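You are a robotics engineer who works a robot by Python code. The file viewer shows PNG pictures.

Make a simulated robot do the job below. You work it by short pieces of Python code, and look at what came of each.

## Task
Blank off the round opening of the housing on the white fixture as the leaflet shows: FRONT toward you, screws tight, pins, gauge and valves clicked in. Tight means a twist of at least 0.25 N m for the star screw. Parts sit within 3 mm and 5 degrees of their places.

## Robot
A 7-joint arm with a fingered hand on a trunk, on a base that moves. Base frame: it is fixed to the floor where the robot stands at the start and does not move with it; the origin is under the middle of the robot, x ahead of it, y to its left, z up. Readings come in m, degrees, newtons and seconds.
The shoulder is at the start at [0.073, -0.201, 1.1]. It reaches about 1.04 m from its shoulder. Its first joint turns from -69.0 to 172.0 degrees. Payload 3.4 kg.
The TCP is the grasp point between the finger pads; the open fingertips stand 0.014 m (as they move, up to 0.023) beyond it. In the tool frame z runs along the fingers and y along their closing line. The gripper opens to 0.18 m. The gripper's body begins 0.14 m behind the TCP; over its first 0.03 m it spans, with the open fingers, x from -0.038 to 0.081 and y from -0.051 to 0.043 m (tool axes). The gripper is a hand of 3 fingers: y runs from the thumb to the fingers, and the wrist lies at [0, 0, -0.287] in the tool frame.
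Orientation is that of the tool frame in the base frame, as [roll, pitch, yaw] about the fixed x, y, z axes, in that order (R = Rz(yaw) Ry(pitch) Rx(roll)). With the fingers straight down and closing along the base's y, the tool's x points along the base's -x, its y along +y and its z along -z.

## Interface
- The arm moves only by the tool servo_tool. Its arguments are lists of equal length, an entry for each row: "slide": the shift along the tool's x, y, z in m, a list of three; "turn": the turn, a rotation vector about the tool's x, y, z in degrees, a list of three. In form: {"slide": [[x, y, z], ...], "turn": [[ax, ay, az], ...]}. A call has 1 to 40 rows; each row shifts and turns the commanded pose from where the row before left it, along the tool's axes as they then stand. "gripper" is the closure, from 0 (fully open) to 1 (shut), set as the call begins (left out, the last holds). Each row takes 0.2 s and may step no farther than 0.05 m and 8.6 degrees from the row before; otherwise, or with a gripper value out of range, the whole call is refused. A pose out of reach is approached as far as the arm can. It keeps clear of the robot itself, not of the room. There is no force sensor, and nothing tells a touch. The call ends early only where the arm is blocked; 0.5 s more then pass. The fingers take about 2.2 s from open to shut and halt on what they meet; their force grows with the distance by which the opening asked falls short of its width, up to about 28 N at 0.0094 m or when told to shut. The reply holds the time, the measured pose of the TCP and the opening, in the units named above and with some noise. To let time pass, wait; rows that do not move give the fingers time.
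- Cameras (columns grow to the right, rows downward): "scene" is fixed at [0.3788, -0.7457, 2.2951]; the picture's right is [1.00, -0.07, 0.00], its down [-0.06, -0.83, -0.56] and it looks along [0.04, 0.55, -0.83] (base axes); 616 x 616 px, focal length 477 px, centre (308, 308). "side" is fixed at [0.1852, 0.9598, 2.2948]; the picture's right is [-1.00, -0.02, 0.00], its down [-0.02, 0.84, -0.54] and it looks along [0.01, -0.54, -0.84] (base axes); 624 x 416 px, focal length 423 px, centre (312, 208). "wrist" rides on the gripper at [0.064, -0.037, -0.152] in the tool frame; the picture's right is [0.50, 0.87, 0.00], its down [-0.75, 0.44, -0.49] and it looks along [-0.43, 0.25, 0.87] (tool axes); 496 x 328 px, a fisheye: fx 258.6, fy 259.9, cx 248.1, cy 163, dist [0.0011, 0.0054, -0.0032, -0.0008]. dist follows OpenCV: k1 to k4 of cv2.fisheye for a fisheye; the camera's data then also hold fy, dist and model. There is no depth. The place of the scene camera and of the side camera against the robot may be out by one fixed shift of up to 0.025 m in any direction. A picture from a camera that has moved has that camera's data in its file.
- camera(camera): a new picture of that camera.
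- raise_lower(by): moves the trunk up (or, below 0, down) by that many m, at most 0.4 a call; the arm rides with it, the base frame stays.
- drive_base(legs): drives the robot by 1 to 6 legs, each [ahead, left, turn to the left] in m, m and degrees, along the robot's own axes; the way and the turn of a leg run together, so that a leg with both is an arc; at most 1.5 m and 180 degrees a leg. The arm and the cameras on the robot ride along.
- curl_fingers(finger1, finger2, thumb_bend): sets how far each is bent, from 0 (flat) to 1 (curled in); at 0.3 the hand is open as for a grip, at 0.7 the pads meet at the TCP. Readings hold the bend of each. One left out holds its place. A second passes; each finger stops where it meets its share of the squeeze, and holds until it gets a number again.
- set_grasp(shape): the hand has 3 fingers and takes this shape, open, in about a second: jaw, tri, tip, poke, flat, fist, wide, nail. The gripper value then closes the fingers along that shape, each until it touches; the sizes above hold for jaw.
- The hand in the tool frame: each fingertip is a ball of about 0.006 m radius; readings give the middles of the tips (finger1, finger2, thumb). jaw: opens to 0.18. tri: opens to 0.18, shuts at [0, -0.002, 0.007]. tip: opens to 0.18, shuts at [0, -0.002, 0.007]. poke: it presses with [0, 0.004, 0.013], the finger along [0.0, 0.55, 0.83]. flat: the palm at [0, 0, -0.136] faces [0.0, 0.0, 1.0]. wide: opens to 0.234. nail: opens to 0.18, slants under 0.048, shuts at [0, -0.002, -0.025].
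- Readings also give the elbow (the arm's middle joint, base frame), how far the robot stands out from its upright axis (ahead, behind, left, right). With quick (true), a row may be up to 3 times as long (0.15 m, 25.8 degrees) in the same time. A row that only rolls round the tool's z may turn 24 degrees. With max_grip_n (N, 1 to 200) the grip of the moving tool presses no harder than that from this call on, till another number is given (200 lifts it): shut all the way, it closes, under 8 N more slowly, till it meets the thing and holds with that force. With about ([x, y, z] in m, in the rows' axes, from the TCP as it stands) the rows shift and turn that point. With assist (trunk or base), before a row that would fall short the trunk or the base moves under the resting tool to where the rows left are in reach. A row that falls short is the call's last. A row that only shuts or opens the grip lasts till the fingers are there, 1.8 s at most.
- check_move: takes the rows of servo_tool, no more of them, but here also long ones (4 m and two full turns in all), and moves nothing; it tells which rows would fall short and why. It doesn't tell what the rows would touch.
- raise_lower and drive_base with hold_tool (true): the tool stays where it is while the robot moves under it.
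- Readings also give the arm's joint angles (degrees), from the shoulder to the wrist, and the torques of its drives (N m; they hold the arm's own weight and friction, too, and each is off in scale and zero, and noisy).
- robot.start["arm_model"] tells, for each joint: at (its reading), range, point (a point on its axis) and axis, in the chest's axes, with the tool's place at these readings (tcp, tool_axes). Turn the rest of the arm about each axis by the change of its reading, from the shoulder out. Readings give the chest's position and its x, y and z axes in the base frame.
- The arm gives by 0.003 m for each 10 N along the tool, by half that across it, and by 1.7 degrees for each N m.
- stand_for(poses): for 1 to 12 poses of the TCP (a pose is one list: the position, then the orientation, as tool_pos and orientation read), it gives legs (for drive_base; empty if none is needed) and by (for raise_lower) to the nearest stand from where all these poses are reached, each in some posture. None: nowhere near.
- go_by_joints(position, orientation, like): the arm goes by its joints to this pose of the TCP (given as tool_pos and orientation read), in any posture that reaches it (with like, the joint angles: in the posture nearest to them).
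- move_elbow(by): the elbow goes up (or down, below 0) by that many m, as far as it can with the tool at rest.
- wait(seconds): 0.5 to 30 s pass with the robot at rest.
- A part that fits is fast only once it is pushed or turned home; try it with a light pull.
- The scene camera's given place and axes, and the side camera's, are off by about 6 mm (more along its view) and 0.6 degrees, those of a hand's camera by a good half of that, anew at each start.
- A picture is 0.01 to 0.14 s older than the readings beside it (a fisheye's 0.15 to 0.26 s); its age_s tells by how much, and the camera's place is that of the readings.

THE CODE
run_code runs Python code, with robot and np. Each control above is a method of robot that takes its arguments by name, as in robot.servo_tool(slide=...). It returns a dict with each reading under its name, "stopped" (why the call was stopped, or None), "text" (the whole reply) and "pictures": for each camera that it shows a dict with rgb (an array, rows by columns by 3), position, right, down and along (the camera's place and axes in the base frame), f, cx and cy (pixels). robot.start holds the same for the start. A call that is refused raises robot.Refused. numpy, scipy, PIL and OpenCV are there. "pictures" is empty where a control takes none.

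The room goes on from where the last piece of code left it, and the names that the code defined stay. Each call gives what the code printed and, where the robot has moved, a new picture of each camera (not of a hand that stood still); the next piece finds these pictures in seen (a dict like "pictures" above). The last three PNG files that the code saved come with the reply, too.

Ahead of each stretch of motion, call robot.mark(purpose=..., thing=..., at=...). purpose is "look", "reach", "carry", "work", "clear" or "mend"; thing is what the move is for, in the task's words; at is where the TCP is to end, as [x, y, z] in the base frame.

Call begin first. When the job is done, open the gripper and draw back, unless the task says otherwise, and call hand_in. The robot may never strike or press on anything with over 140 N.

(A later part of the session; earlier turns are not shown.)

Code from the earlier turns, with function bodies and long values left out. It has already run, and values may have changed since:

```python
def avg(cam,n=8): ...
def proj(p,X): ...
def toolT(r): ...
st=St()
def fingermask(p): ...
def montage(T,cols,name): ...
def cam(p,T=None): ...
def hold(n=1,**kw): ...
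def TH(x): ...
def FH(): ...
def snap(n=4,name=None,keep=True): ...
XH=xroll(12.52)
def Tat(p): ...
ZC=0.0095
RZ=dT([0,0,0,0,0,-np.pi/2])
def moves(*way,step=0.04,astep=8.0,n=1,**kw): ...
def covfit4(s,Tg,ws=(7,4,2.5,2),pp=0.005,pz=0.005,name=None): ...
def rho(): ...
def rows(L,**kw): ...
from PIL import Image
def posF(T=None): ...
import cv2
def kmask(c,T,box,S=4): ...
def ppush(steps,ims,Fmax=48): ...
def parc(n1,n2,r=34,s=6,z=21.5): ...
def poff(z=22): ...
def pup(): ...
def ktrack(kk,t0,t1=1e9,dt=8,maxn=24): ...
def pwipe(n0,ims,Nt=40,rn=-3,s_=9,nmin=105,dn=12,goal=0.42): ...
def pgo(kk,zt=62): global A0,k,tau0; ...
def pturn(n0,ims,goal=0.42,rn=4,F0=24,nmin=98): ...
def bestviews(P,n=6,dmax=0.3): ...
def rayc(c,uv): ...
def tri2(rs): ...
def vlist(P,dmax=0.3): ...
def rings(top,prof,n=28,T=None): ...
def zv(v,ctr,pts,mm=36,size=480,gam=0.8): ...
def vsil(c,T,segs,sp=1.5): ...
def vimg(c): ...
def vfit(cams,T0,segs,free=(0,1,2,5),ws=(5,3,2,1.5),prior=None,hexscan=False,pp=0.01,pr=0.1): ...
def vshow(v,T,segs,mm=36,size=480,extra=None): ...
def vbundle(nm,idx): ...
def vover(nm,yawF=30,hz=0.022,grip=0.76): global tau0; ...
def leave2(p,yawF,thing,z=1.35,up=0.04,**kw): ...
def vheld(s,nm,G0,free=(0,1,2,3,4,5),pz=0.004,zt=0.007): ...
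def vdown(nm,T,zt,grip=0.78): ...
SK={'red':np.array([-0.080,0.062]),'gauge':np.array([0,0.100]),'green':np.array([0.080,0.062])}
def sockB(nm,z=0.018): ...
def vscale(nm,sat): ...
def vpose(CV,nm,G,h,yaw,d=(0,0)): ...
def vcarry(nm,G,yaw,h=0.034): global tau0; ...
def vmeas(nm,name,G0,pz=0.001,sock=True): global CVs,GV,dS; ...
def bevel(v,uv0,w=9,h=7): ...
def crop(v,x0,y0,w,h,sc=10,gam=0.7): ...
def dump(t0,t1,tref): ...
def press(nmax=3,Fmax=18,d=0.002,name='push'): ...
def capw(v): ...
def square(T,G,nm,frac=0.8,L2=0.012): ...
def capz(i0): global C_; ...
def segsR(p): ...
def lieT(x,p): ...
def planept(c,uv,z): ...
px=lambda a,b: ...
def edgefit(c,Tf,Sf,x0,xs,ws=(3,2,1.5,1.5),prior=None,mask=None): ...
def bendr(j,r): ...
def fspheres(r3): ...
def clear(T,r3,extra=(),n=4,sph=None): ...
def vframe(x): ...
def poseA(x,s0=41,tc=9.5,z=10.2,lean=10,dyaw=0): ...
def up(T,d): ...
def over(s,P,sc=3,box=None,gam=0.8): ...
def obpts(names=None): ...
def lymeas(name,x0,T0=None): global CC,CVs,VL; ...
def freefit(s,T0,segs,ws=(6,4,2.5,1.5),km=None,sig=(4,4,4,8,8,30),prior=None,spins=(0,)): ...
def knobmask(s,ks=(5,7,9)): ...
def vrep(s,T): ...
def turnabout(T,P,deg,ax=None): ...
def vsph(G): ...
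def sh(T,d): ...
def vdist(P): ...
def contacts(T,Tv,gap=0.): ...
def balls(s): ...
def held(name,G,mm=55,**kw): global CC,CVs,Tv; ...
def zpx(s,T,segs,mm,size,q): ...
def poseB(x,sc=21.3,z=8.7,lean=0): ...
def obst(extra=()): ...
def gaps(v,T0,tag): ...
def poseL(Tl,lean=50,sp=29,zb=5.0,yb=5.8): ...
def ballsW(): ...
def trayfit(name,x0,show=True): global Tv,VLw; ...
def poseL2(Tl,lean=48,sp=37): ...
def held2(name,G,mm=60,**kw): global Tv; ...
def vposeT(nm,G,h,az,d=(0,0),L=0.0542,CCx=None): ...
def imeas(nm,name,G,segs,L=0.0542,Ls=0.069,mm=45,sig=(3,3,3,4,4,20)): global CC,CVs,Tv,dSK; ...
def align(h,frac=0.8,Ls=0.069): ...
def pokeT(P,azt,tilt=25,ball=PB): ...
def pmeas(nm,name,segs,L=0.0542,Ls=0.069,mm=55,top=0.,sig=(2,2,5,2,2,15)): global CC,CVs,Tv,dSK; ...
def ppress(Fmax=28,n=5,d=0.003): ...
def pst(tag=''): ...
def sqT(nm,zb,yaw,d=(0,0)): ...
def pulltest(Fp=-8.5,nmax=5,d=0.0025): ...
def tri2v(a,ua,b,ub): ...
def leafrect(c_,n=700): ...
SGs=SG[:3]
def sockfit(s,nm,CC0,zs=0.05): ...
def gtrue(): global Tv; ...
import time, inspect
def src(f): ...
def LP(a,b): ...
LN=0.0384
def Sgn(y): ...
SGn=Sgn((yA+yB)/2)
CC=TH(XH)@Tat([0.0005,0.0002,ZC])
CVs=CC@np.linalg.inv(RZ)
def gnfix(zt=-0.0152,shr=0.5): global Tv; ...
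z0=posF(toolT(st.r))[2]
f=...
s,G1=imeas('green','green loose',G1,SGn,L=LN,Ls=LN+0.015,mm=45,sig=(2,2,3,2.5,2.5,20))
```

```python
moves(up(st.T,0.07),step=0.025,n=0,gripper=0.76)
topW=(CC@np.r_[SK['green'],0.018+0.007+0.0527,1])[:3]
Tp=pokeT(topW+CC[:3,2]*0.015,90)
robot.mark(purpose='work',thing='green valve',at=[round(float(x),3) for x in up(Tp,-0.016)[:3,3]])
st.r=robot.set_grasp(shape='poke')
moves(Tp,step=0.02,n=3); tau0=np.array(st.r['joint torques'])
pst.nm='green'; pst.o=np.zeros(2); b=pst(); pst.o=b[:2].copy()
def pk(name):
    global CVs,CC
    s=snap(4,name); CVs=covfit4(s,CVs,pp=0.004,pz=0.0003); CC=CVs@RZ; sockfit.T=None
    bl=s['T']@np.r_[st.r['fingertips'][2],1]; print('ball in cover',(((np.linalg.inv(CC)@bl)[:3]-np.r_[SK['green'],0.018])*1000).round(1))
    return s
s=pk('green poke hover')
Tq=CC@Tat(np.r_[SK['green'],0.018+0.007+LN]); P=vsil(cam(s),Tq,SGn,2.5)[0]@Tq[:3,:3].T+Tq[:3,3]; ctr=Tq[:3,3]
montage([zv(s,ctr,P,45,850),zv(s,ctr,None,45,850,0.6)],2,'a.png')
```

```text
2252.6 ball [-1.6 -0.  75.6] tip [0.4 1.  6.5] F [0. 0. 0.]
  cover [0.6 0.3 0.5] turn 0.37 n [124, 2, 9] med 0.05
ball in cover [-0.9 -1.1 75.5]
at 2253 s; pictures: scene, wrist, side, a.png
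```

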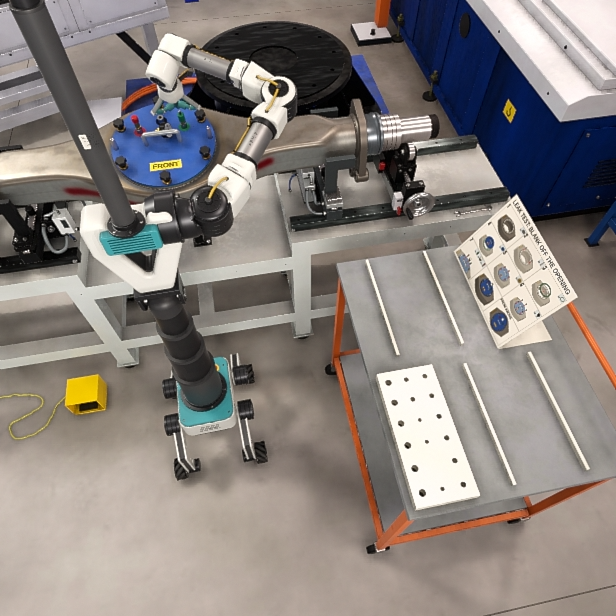

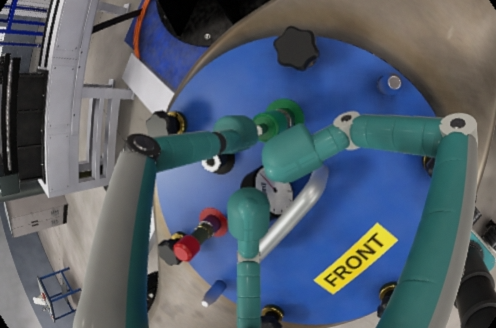

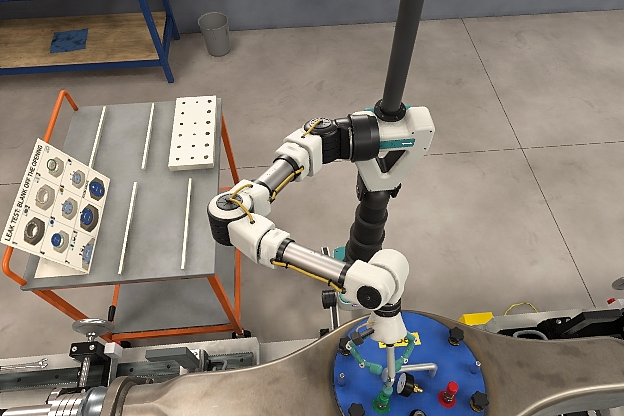

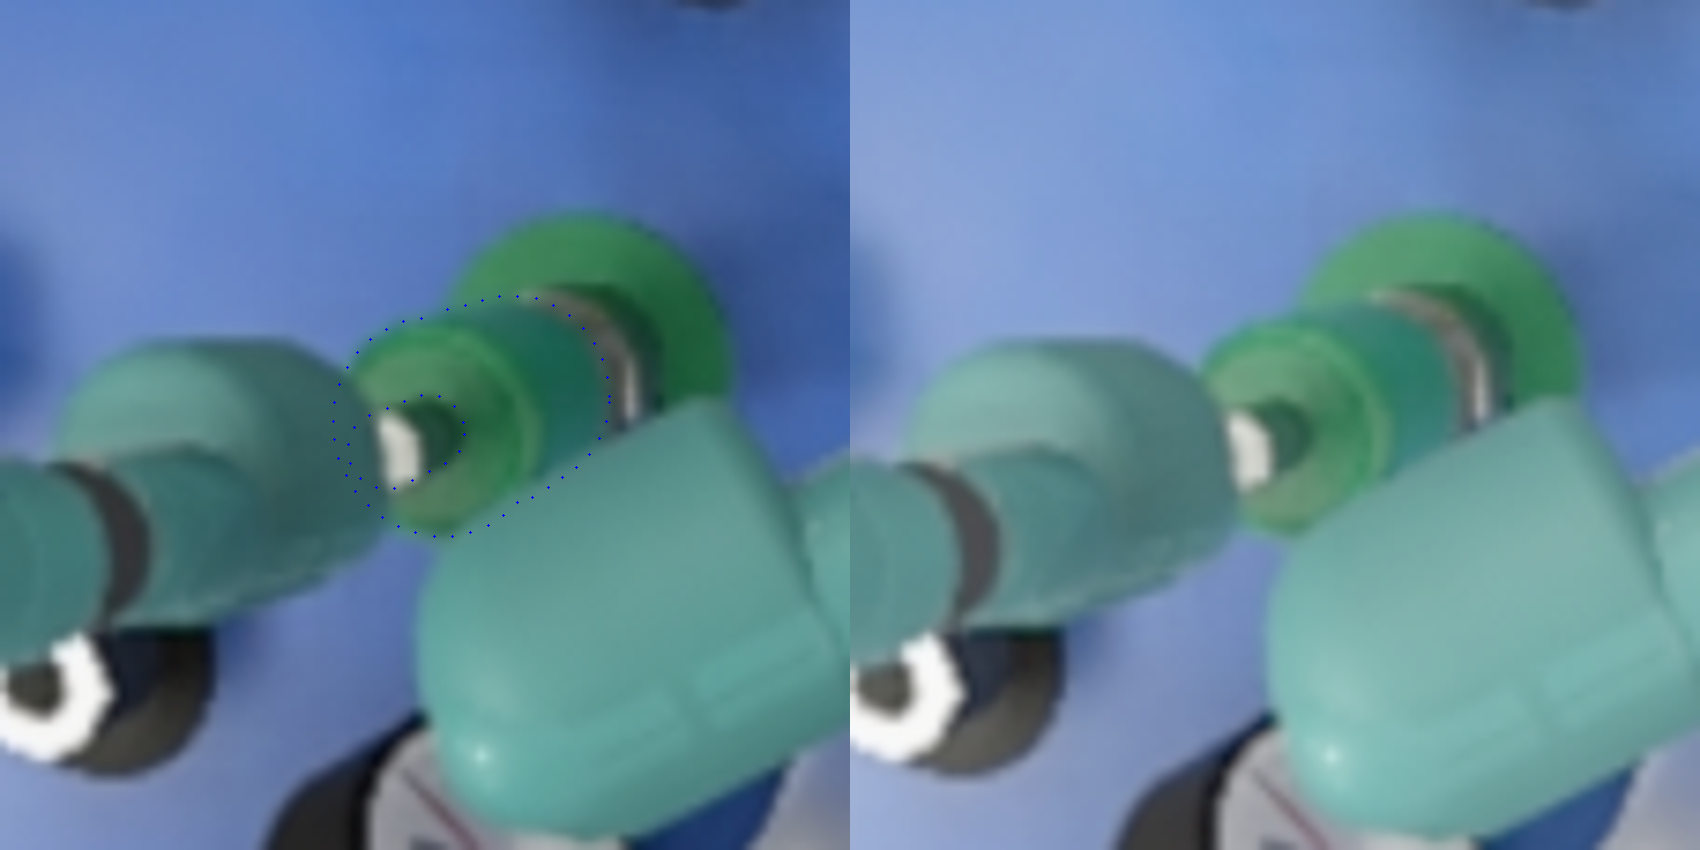

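```python
rows([((0.001,0.0012,-0.004),0),((0,0,-0.004),0),((0,0,-0.003),0),((0,0,0),0),((0,0,0),0),((0,0,0),0)]); b=pst()
s=pk('green poke touch')
Tq=CC@Tat(np.r_[SK['green'],0.018+0.007+LN]); P=vsil(cam(s),Tq,SGn,2.5)[0]@Tq[:3,:3].T+Tq[:3,3]; ctr=Tq[:3,3]
montage([zv(s,ctr,P,45,850),zv(s,ctr,None,45,850,0.6)],2,'a.png')
```

```text
2253.9 ball [ 0.6  1.5 65.5] tip [0.4 1.  6.5] F [-0.2 -0.1  0. ]
  cover [0.5 0.9 0.4] turn 0.37 n [97, 4, 3] med 0.05
ball in cover [ 0.7  0.2 64.6]
at 2254 s; pictures: scene, wrist, side, a.png
```

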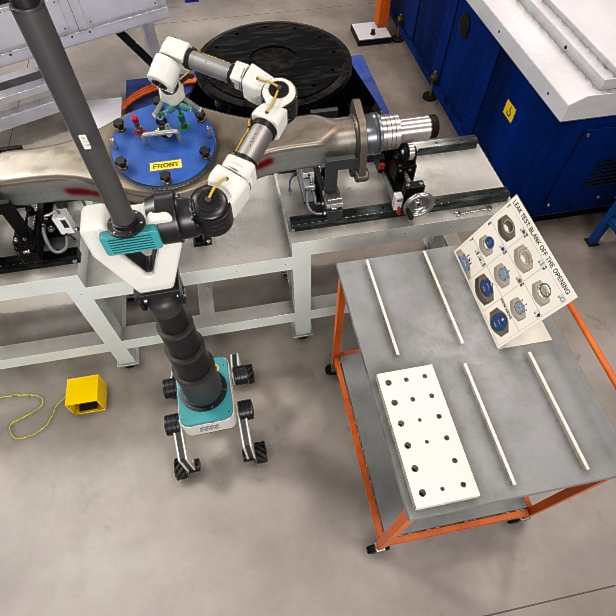

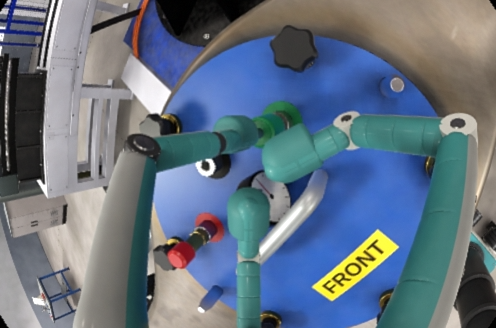

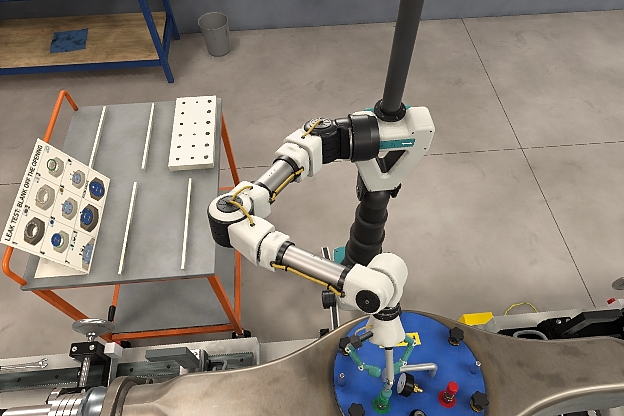

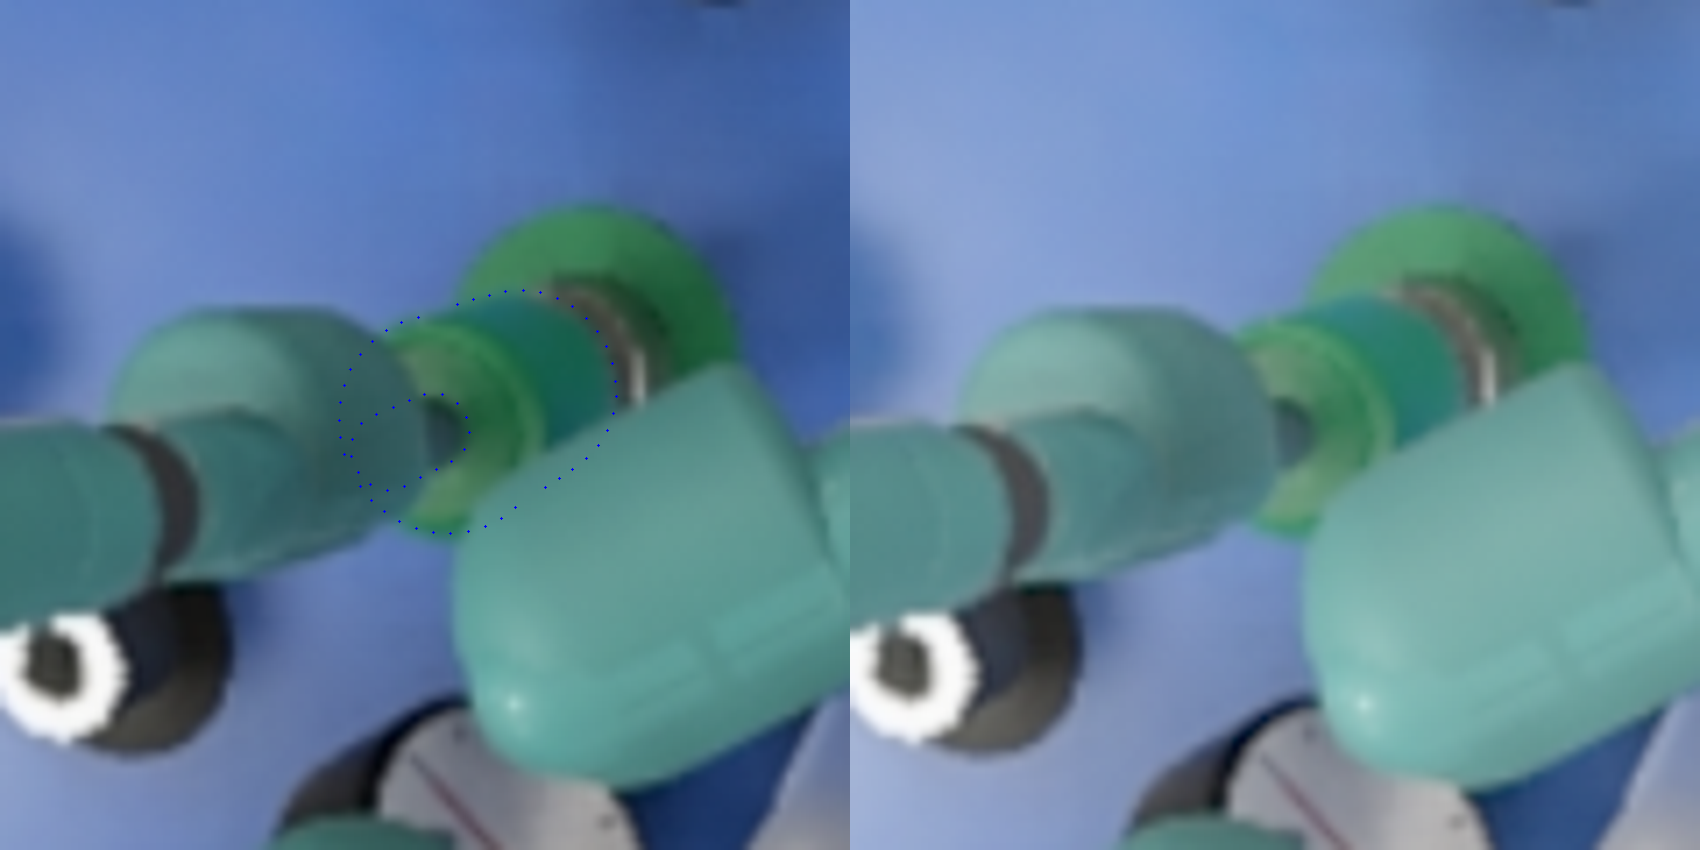

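```python
pst.o=np.array([-0.1,1.3])
ppress(Fmax=21,n=8)
s=pk('green pressed')
Tq=CC@Tat(np.r_[SK['green'],0.018+0.0+LN]); P=vsil(cam(s),Tq,SGn,2.5)[0]@Tq[:3,:3].T+Tq[:3,3]; ctr=Tq[:3,3]
montage([zv(s,ctr,P,45,850),zv(s,ctr,None,45,850,0.6)],2,'a.png')
```

```text
2254.8 ball [-1.8  1.3 62.6] tip [0.4 1.  6.5] F [ 0.1 -0.6  2.9]
 2255.9 ball [-0.8  3.  61.7] tip [-0.1 -0.7  7.3] F [-0.1  0.2  5.7]
 2257.3 ball [-1.2  4.3 59.1] tip [ 0.6 -1.5  7.2] F [ 0.  -0.6  7.9]
 2258.5 ball [-1.6  2.  58.4] tip [-0.2  0.4  6.5] F [-0.  -0.4  8.9]
 2259.5 ball [ 0.3  4.  56.1] tip [ 0.3 -1.9  7.3] F [ 0.4 -0.8  9.9]
 2260.5 ball [-1.4  4.  54. ] tip [ 0.3 -1.9  7.3] F [ 0.5 -1.2 14.4]
 2261.5 ball [-0.9  3.5 53.2] tip [ 0.3 -1.9  7.3] F [ 0.4 -1.5 18.5]
 2262.5 ball [-0.3  4.5 53.6] tip [ 0.3 -1.9  7.3] F [ 0.3 -1.4 22.2]
  cover [  1.1  -0.  -11.5] turn 0.38 n [90, 4, 7] med 0.06
ball in cover [-0.3  2.7 53. ]
at 2264 s; pictures: scene, wrist, side, a.png
```

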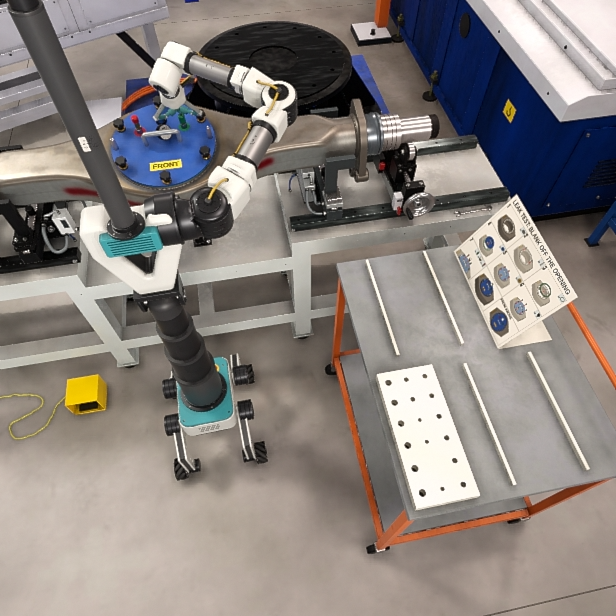

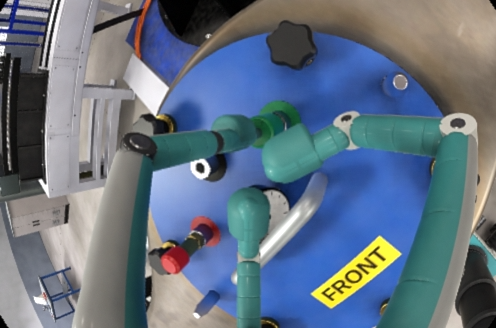

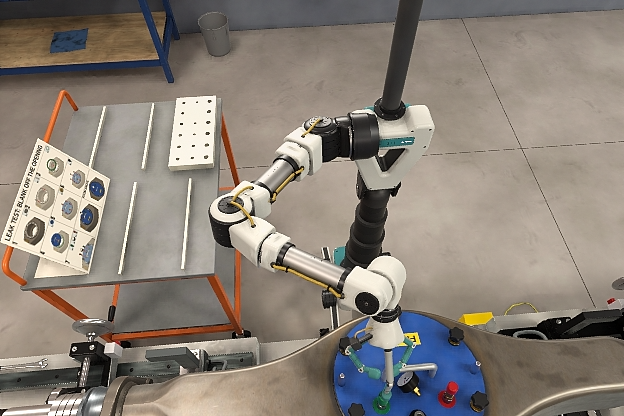

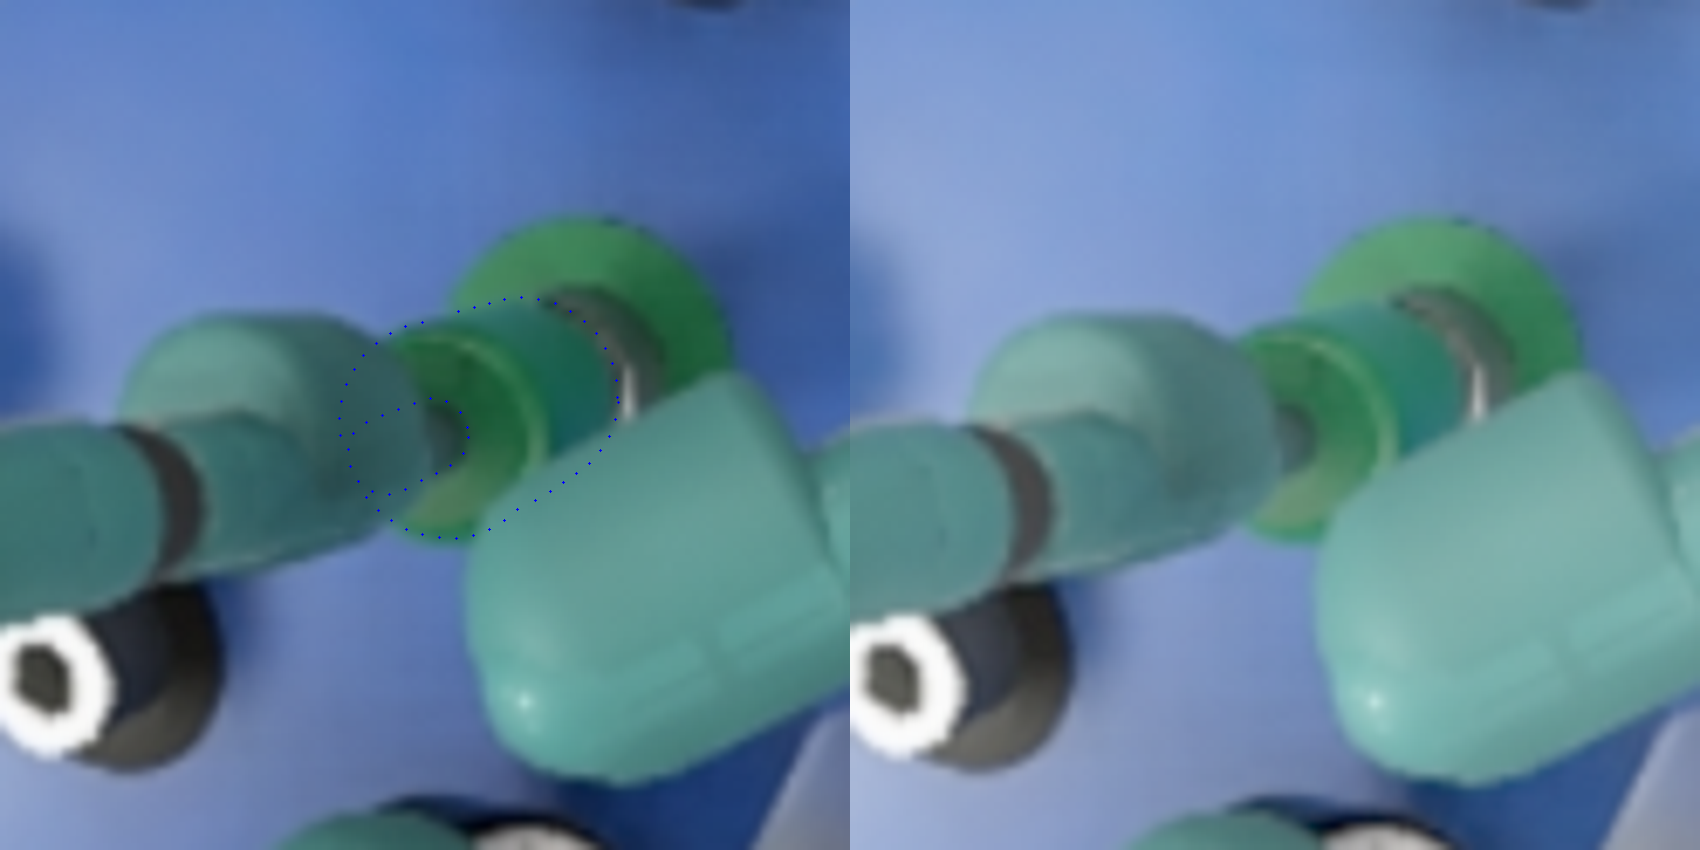

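```python
CC=TH(XH)@Tat([0.0,0.0006,ZC]); CVs=CC@np.linalg.inv(RZ)
Tu=sqT('green',0.112,0)
robot.mark(purpose='work',thing='green valve',at=[round(float(x),3) for x in sqT('green',0.037,0)[:3,3]])
moves(up(st.T,0.035),Tu,step=0.02,n=0)
st.r=robot.set_grasp(shape='jaw'); hold(2,gripper=0.0,max_grip_n=200,quiet=True)
s=snap(4,'green seated'); CVs=covfit4(s,CVs,pp=0.004,pz=0.0003); CC=CVs@RZ
sd=avg('side',6); sc=avg('scene',6)
ctr=(CC@[0.02,0.04,0.025,1])[:3]
montage([zv(s,ctr,None,100,900,0.6),crop(sd,365,341,75,75,12,0.7)],2,'a.png'); Image.fromarray(crop(sc,115,90,100,80,12,0.7)).save('b.png')
```

```text
cover [1.3 1.2 1.7] turn 0.01 n [168, 11, 11] med 0.06
at 2267 s; pictures: scene, wrist, side, a.png, b.png
```

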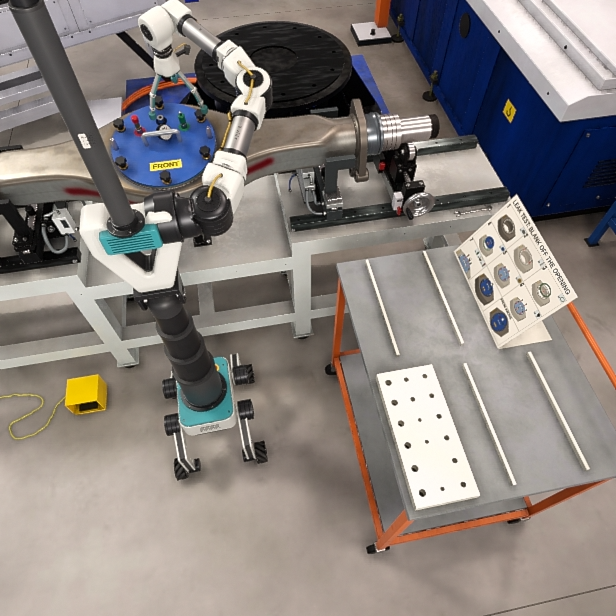

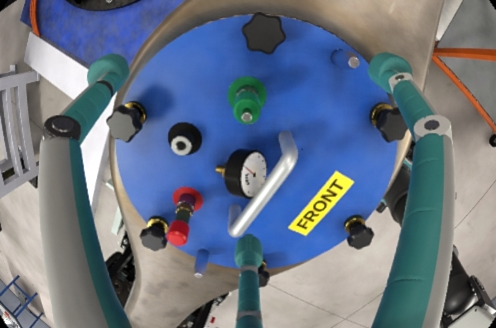

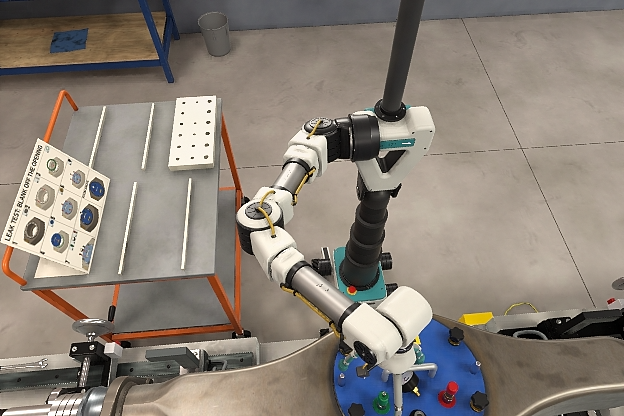

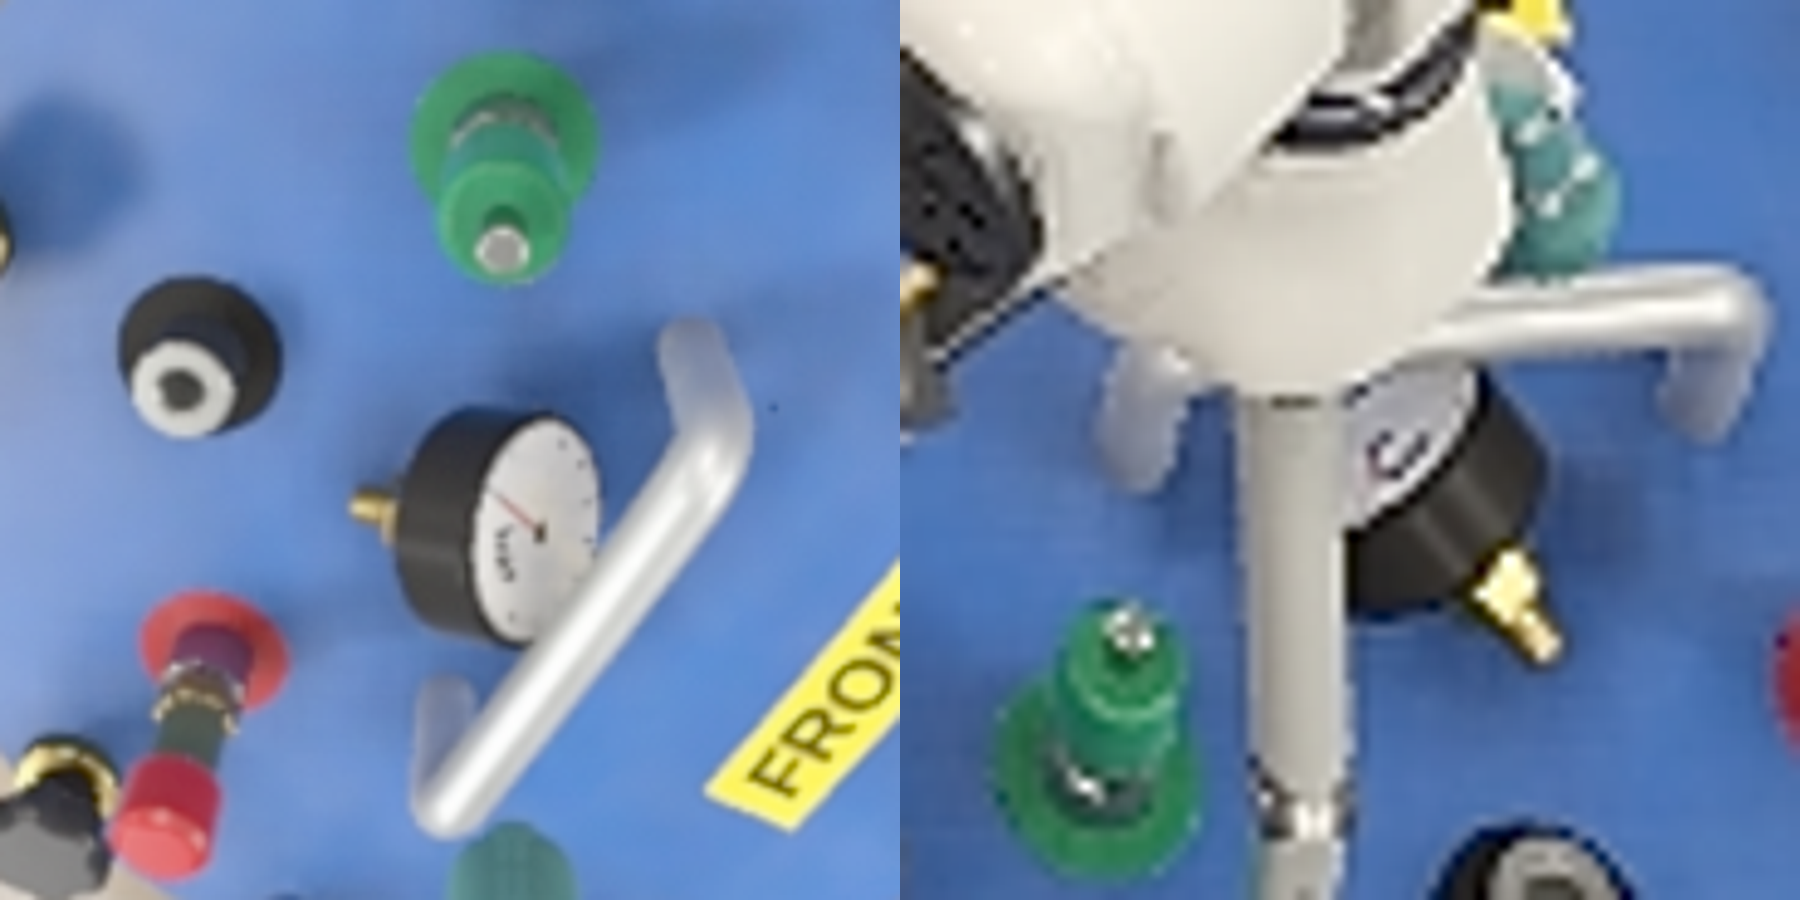

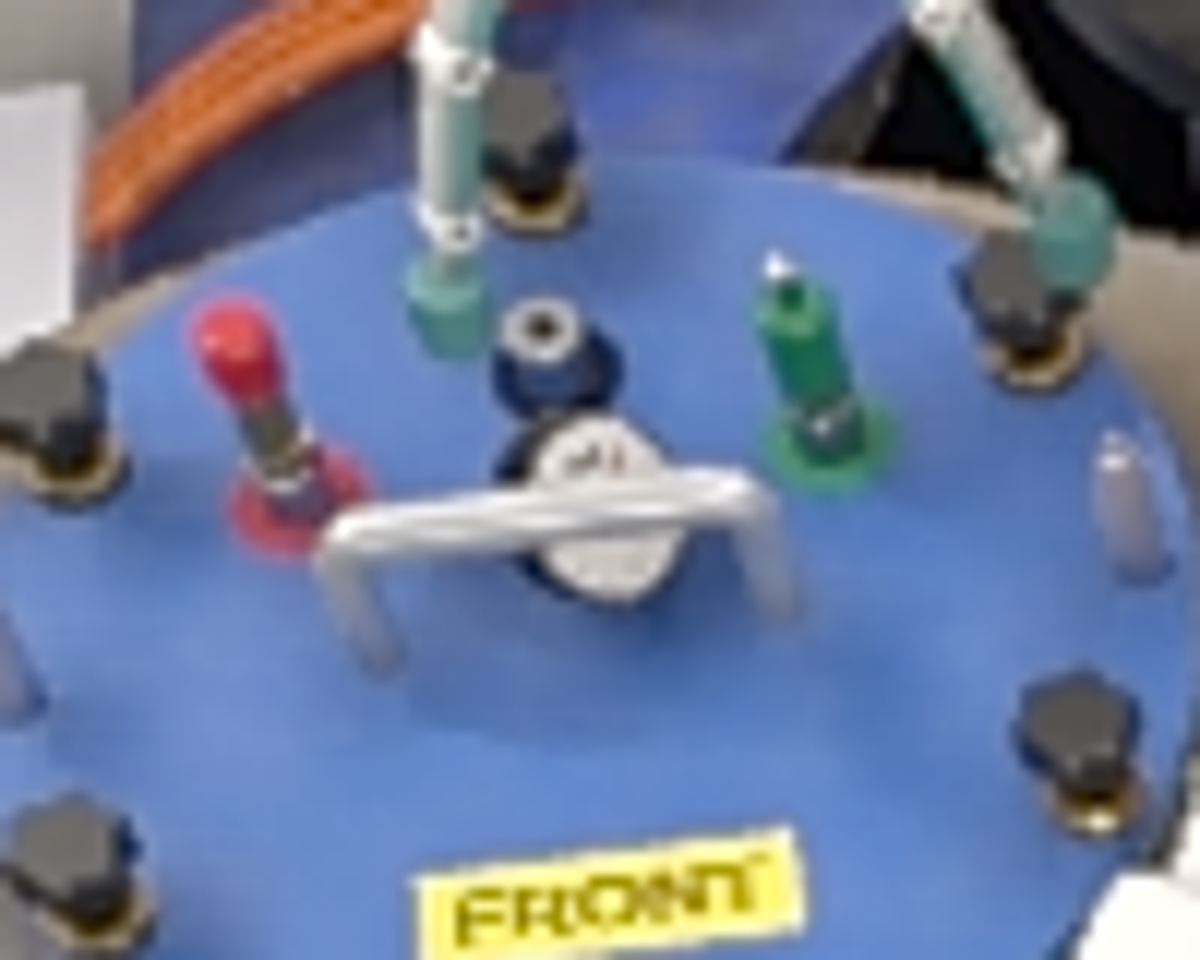

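```python
print(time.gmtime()[3:6],st.r['time_s'])
SGl=[SGs[0],SGs[1],SGs[2],(17.98,5,30.7,5,24,1),(30.7,10.9,36.7,10.9,6,1),(36.7,4.5,51.7,4.5,24,1)]
def gT(x,y,z,az,el):
    "gauge with its case top at x,y,z (mm, cover), dial facing azimuth az, elevation el"
    a=np.array([np.cos(np.radians(az))*np.cos(np.radians(el)),np.sin(np.radians(az))*np.cos(np.radians(el)),np.sin(np.radians(el))])
    xx=np.cross([0,0,1],a); xx/=np.linalg.norm(xx); T=np.eye(4); T[:3,:3]=np.c_[xx,np.cross(a,xx),a]; T[:3,3]=np.array([x,y,z])/1000; return T
def gly(s,y0,CCx,sig=(5,5,3,10,5),ws=(6,4,2.5,1.5)):
    c=cam(s); fm=fingermask(c).astype(np.uint8)
    for p_ in np.array([[x,0,48.5] for x in range(-60,61,3)]):
        w=(CCx@np.r_[p_/1000,1])[:3]; uv=proj(c,w[None])[0]; cv2.circle(fm,tuple(np.round(uv).astype(int).tolist()),int(0.0085*258/np.linalg.norm(w-c['position'])+1),1,-1)
    y=edgefit(c,lambda y:CCx@gT(*y),lambda y:SGl,np.array(y0,float),np.array(sig,float),ws=ws,mask=fm); return y,edgefit.info
best=[]
for az in (-65,-55,-45):
  for xy in ((10,12),(15,18),(5,15)):
    y,inf=gly(s,[xy[0],xy[1],27,az,0],CC); best.append((inf[1]/np.sqrt(inf[0]),y.round(1),inf))
best.sort(key=lambda b:b[0]); print(best[:4]); yg=best[0][1]
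Tq=CC@gT(*yg); P=vsil(cam(s),Tq,SGl,2.0)[0]@Tq[:3,:3].T+Tq[:3,3]; ctr=(Tq@[0,0,-0.01,1])[:3]
montage([zv(s,ctr,P,60,900,0.6),zv(s,ctr,None,60,900,0.6)],2,'a.png')
```

```text
(19, 5, 32) 2267.1
[(np.float64(0.03573343829967616), array([  5.4,  14.6,  18.3, -73.5,   9.7]), (173, 0.47)), (np.float64(0.03660403082262619), array([  6.7,  23.8,  33.2, -54.9,  -1.8]), (138, 0.43)), (np.float64(0.036851536118399655), array([  7.1,  15.1,  32.5, -66.6,   3.3]), (112, 0.39)), (np.float64(0.040852974398951414), array([ 20.1,  12.3,  43.6, -65.6,  -2.3]), (116, 0.44))]
at 2267 s; pictures: a.png
```

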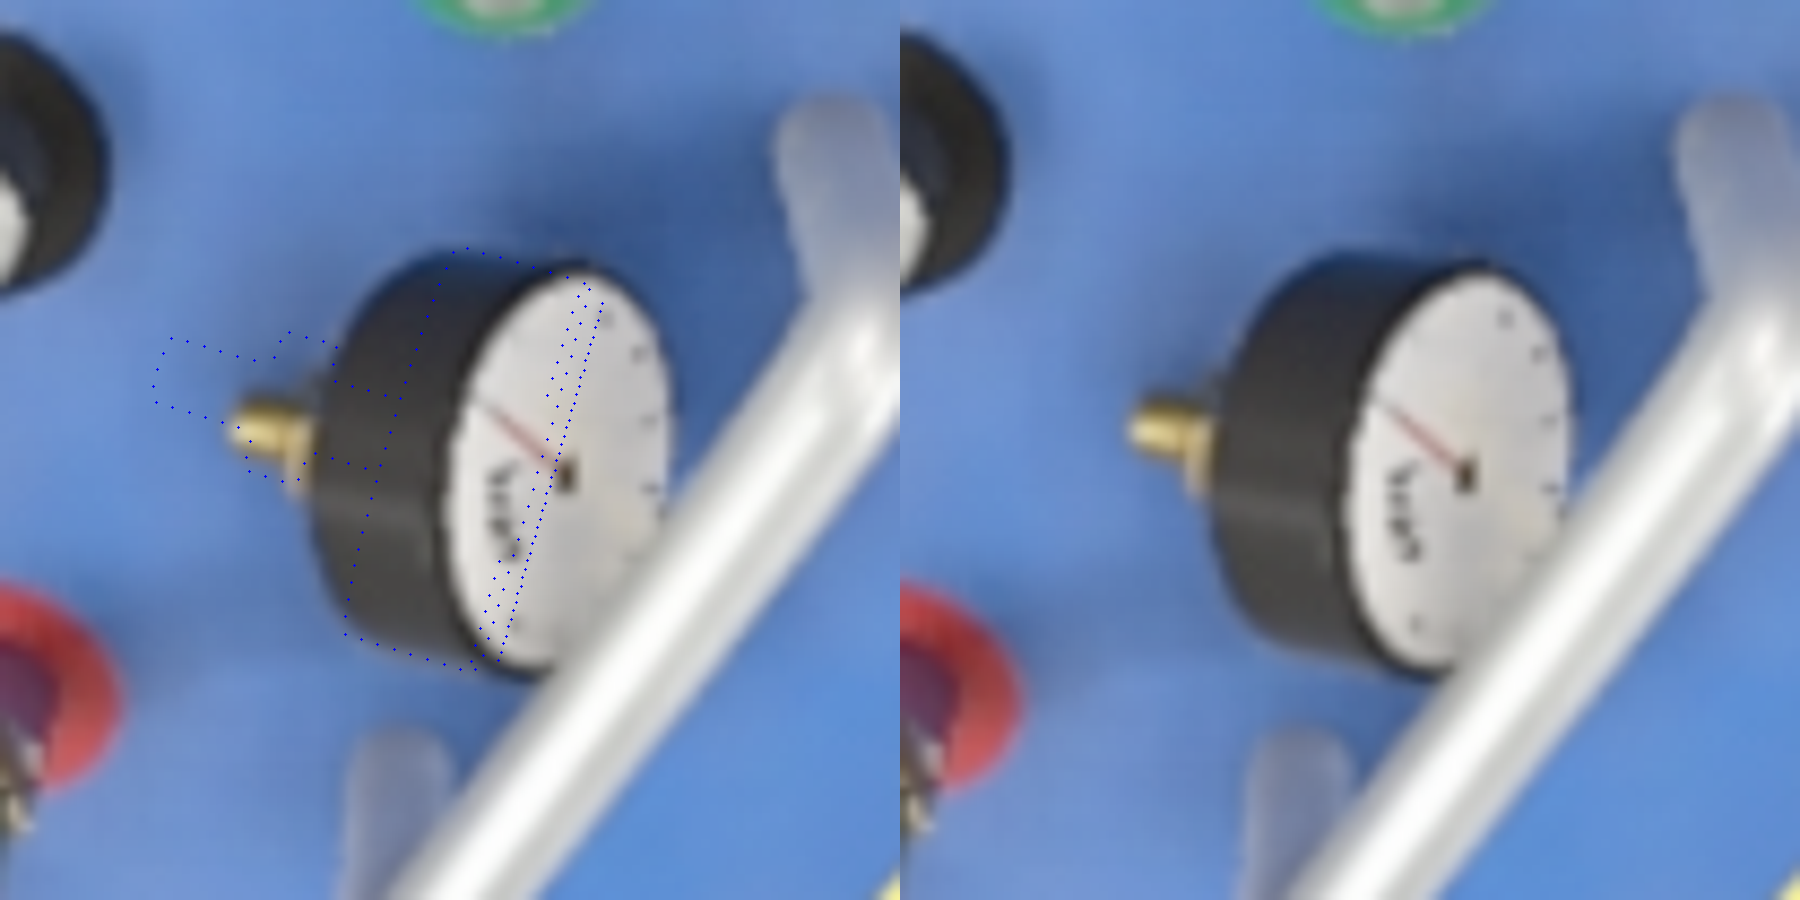

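```python
def gbest(s,CCx,azs,xys):
    best=[]
    for az in azs:
        for xy in xys:
            y,inf=gly(s,[xy[0],xy[1],32.3,az,33.5],CCx,sig=(5,5,1.5,10,3)); best.append((round(inf[1]/np.sqrt(inf[0]),4),y.round(1),inf))
    best.sort(key=lambda b:b[0]); print(s['name'],s['rd']['time_s'],best[:2]); return best[0][1]
yg=gbest(s,CC,(-70,-55),((10,12),(15,20),(5,20)))
def gshow(s,y,CCx,size=620):
    Tq=CCx@gT(*y); P=vsil(cam(s),Tq,SGl,2.0)[0]@Tq[:3,:3].T+Tq[:3,3]; return zv(s,(Tq@[0,0,-0.01,1])[:3],P,60,size,0.6)
ims=[gshow(s,yg,CC)]
for nm_ in ('green high','green in3','green loose','green poke touch','green pressed'):
    v=[v for v in st.views if v.get('name')==nm_][-1]; Cx=covfit4(v,CVs,pp=0.004,pz=0.0003)@RZ
    y=gbest(v,Cx,(-70,-45,-20),((12,18),(22,25))); ims.append(gshow(v,y,Cx))
montage(ims,3,'a.png')
```

```text
green seated 2267.1 [(np.float64(0.0108), array([ 12.6,  16.2,  27.9, -47.4,  33.3]), (193, 0.15)), (np.float64(0.0108), array([ 12.6,  16.2,  27.9, -47.4,  33.3]), (193, 0.15))]
  cover [1.1 1.9 2. ] turn 0.29 n [131, 12, 15] med 0.14
green high 2237.2 [(np.float64(0.0137), array([ 21.8,  25.7,  25.3, -20.4,  15.8]), (104, 0.14)), (np.float64(0.0313), array([ 28.5,  21.8,  52.9, -62.8,  32.1]), (69, 0.26))]
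  cover [ 1.9  1.2 -4.5] turn 0.34 n [125, 10, 12] med 0.05
green in3 2245.3 [(np.float64(0.0161), array([ 23.6,  26.5,  28.5, -22.1,  18.4]), (155, 0.2)), (np.float64(0.0171), array([ 23.5,  26.4,  28.3, -21.3,  17.8]), (166, 0.22))]
  cover [0.4 1.6 0.1] turn 0.43 n [126, 14, 13] med 0.06
green loose 2247.9 [(np.float64(0.0134), array([ 22.8,  26.1,  27.3, -20. ,  18. ]), (161, 0.17)), (np.float64(0.0142), array([ 22.9,  26.1,  27.4, -20.1,  17.9]), (160, 0.18))]
  cover [0.5 0.9 0.3] turn 0.01 n [96, 4, 4] med 0.05
green poke touch 2253.9 [(np.float64(0.0162), array([ 22.3,  27.2,  25.2, -20.7,  17.3]), (75, 0.14)), (np.float64(0.0163), array([ 22.3,  27.1,  25.6, -20.9,  17.6]), (74, 0.14))]
  cover [  1.1  -0.  -11.5] turn 0.01 n [91, 5, 4] med 0.07
green pressed 2262.5 [(np.float64(0.0154), array([ 13.5,  18.6,  32.6, -44.7,  33.3]), (61, 0.12)), (np.float64(0.0158), array([ 13.4,  18.6,  32.5, -44.6,  33.4]), (58, 0.12))]
at 2267 s; pictures: a.png
```

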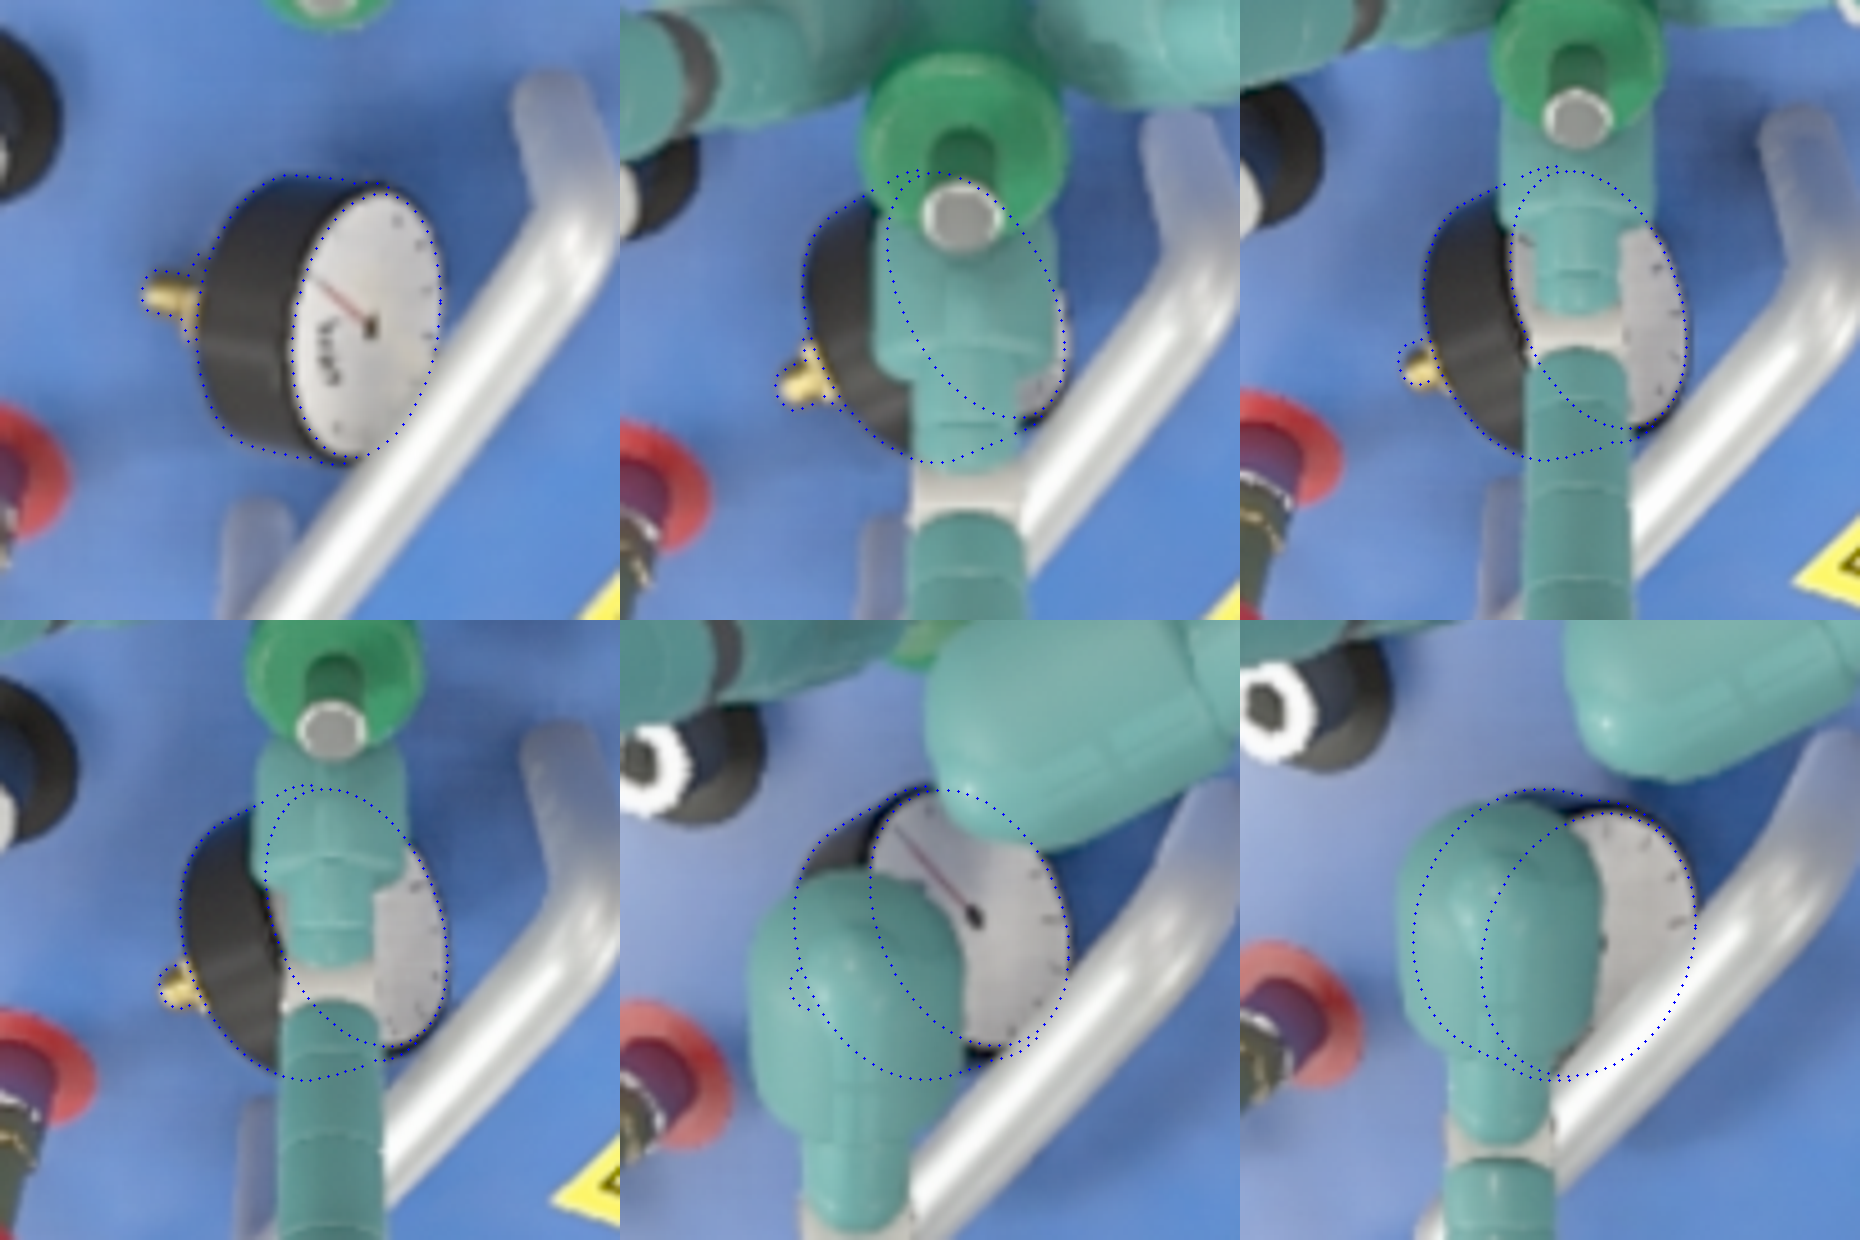

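```python
Tq=CC@Tat(np.r_[SK['green'],0.018+LN]); y=edgefit(cam(s),lambda y:Tq@Tat(y/1000),lambda y:SGn,np.zeros(3),np.r_[0.2,0.2,4],ws=(3,2,1.5)); print('green h',y.round(1),edgefit.info)
Tg_=sqT('green',0.038,0)
hold(3,gripper=0.80,quiet=True)
moves(up(Tg_,0.03),Tg_,step=0.018,n=3); tau0=np.array(st.r['joint torques'])
s=snap(3,'green pull0'); CVs=covfit4(s,CVs,pp=0.004,pz=0.0003); CC=CVs@RZ; Tq=CC@Tat(np.r_[SK['green'],0.018+LN]); G=np.linalg.inv(s['T'])@Tq; print('in tool',(G[:3,3]*1000).round(1),rho())
P=vsil(cam(s),Tq,SGn,2.5)[0]@Tq[:3,:3].T+Tq[:3,3]
montage([zv(s,Tq[:3,3],P,45,850),zv(s,Tq[:3,3],None,70,850,0.6)],2,'a.png')
```

```text
green h [0.5 0.1 3.2] (86, 0.15)
  cover [-0.6  0.3  1.2] turn 0.29 n [126, 16, 9] med 0.06
in tool [  0.6   1.5 -11. ] [24.8 24.9 23.9]
at 2272 s; pictures: scene, wrist, side, a.png
```

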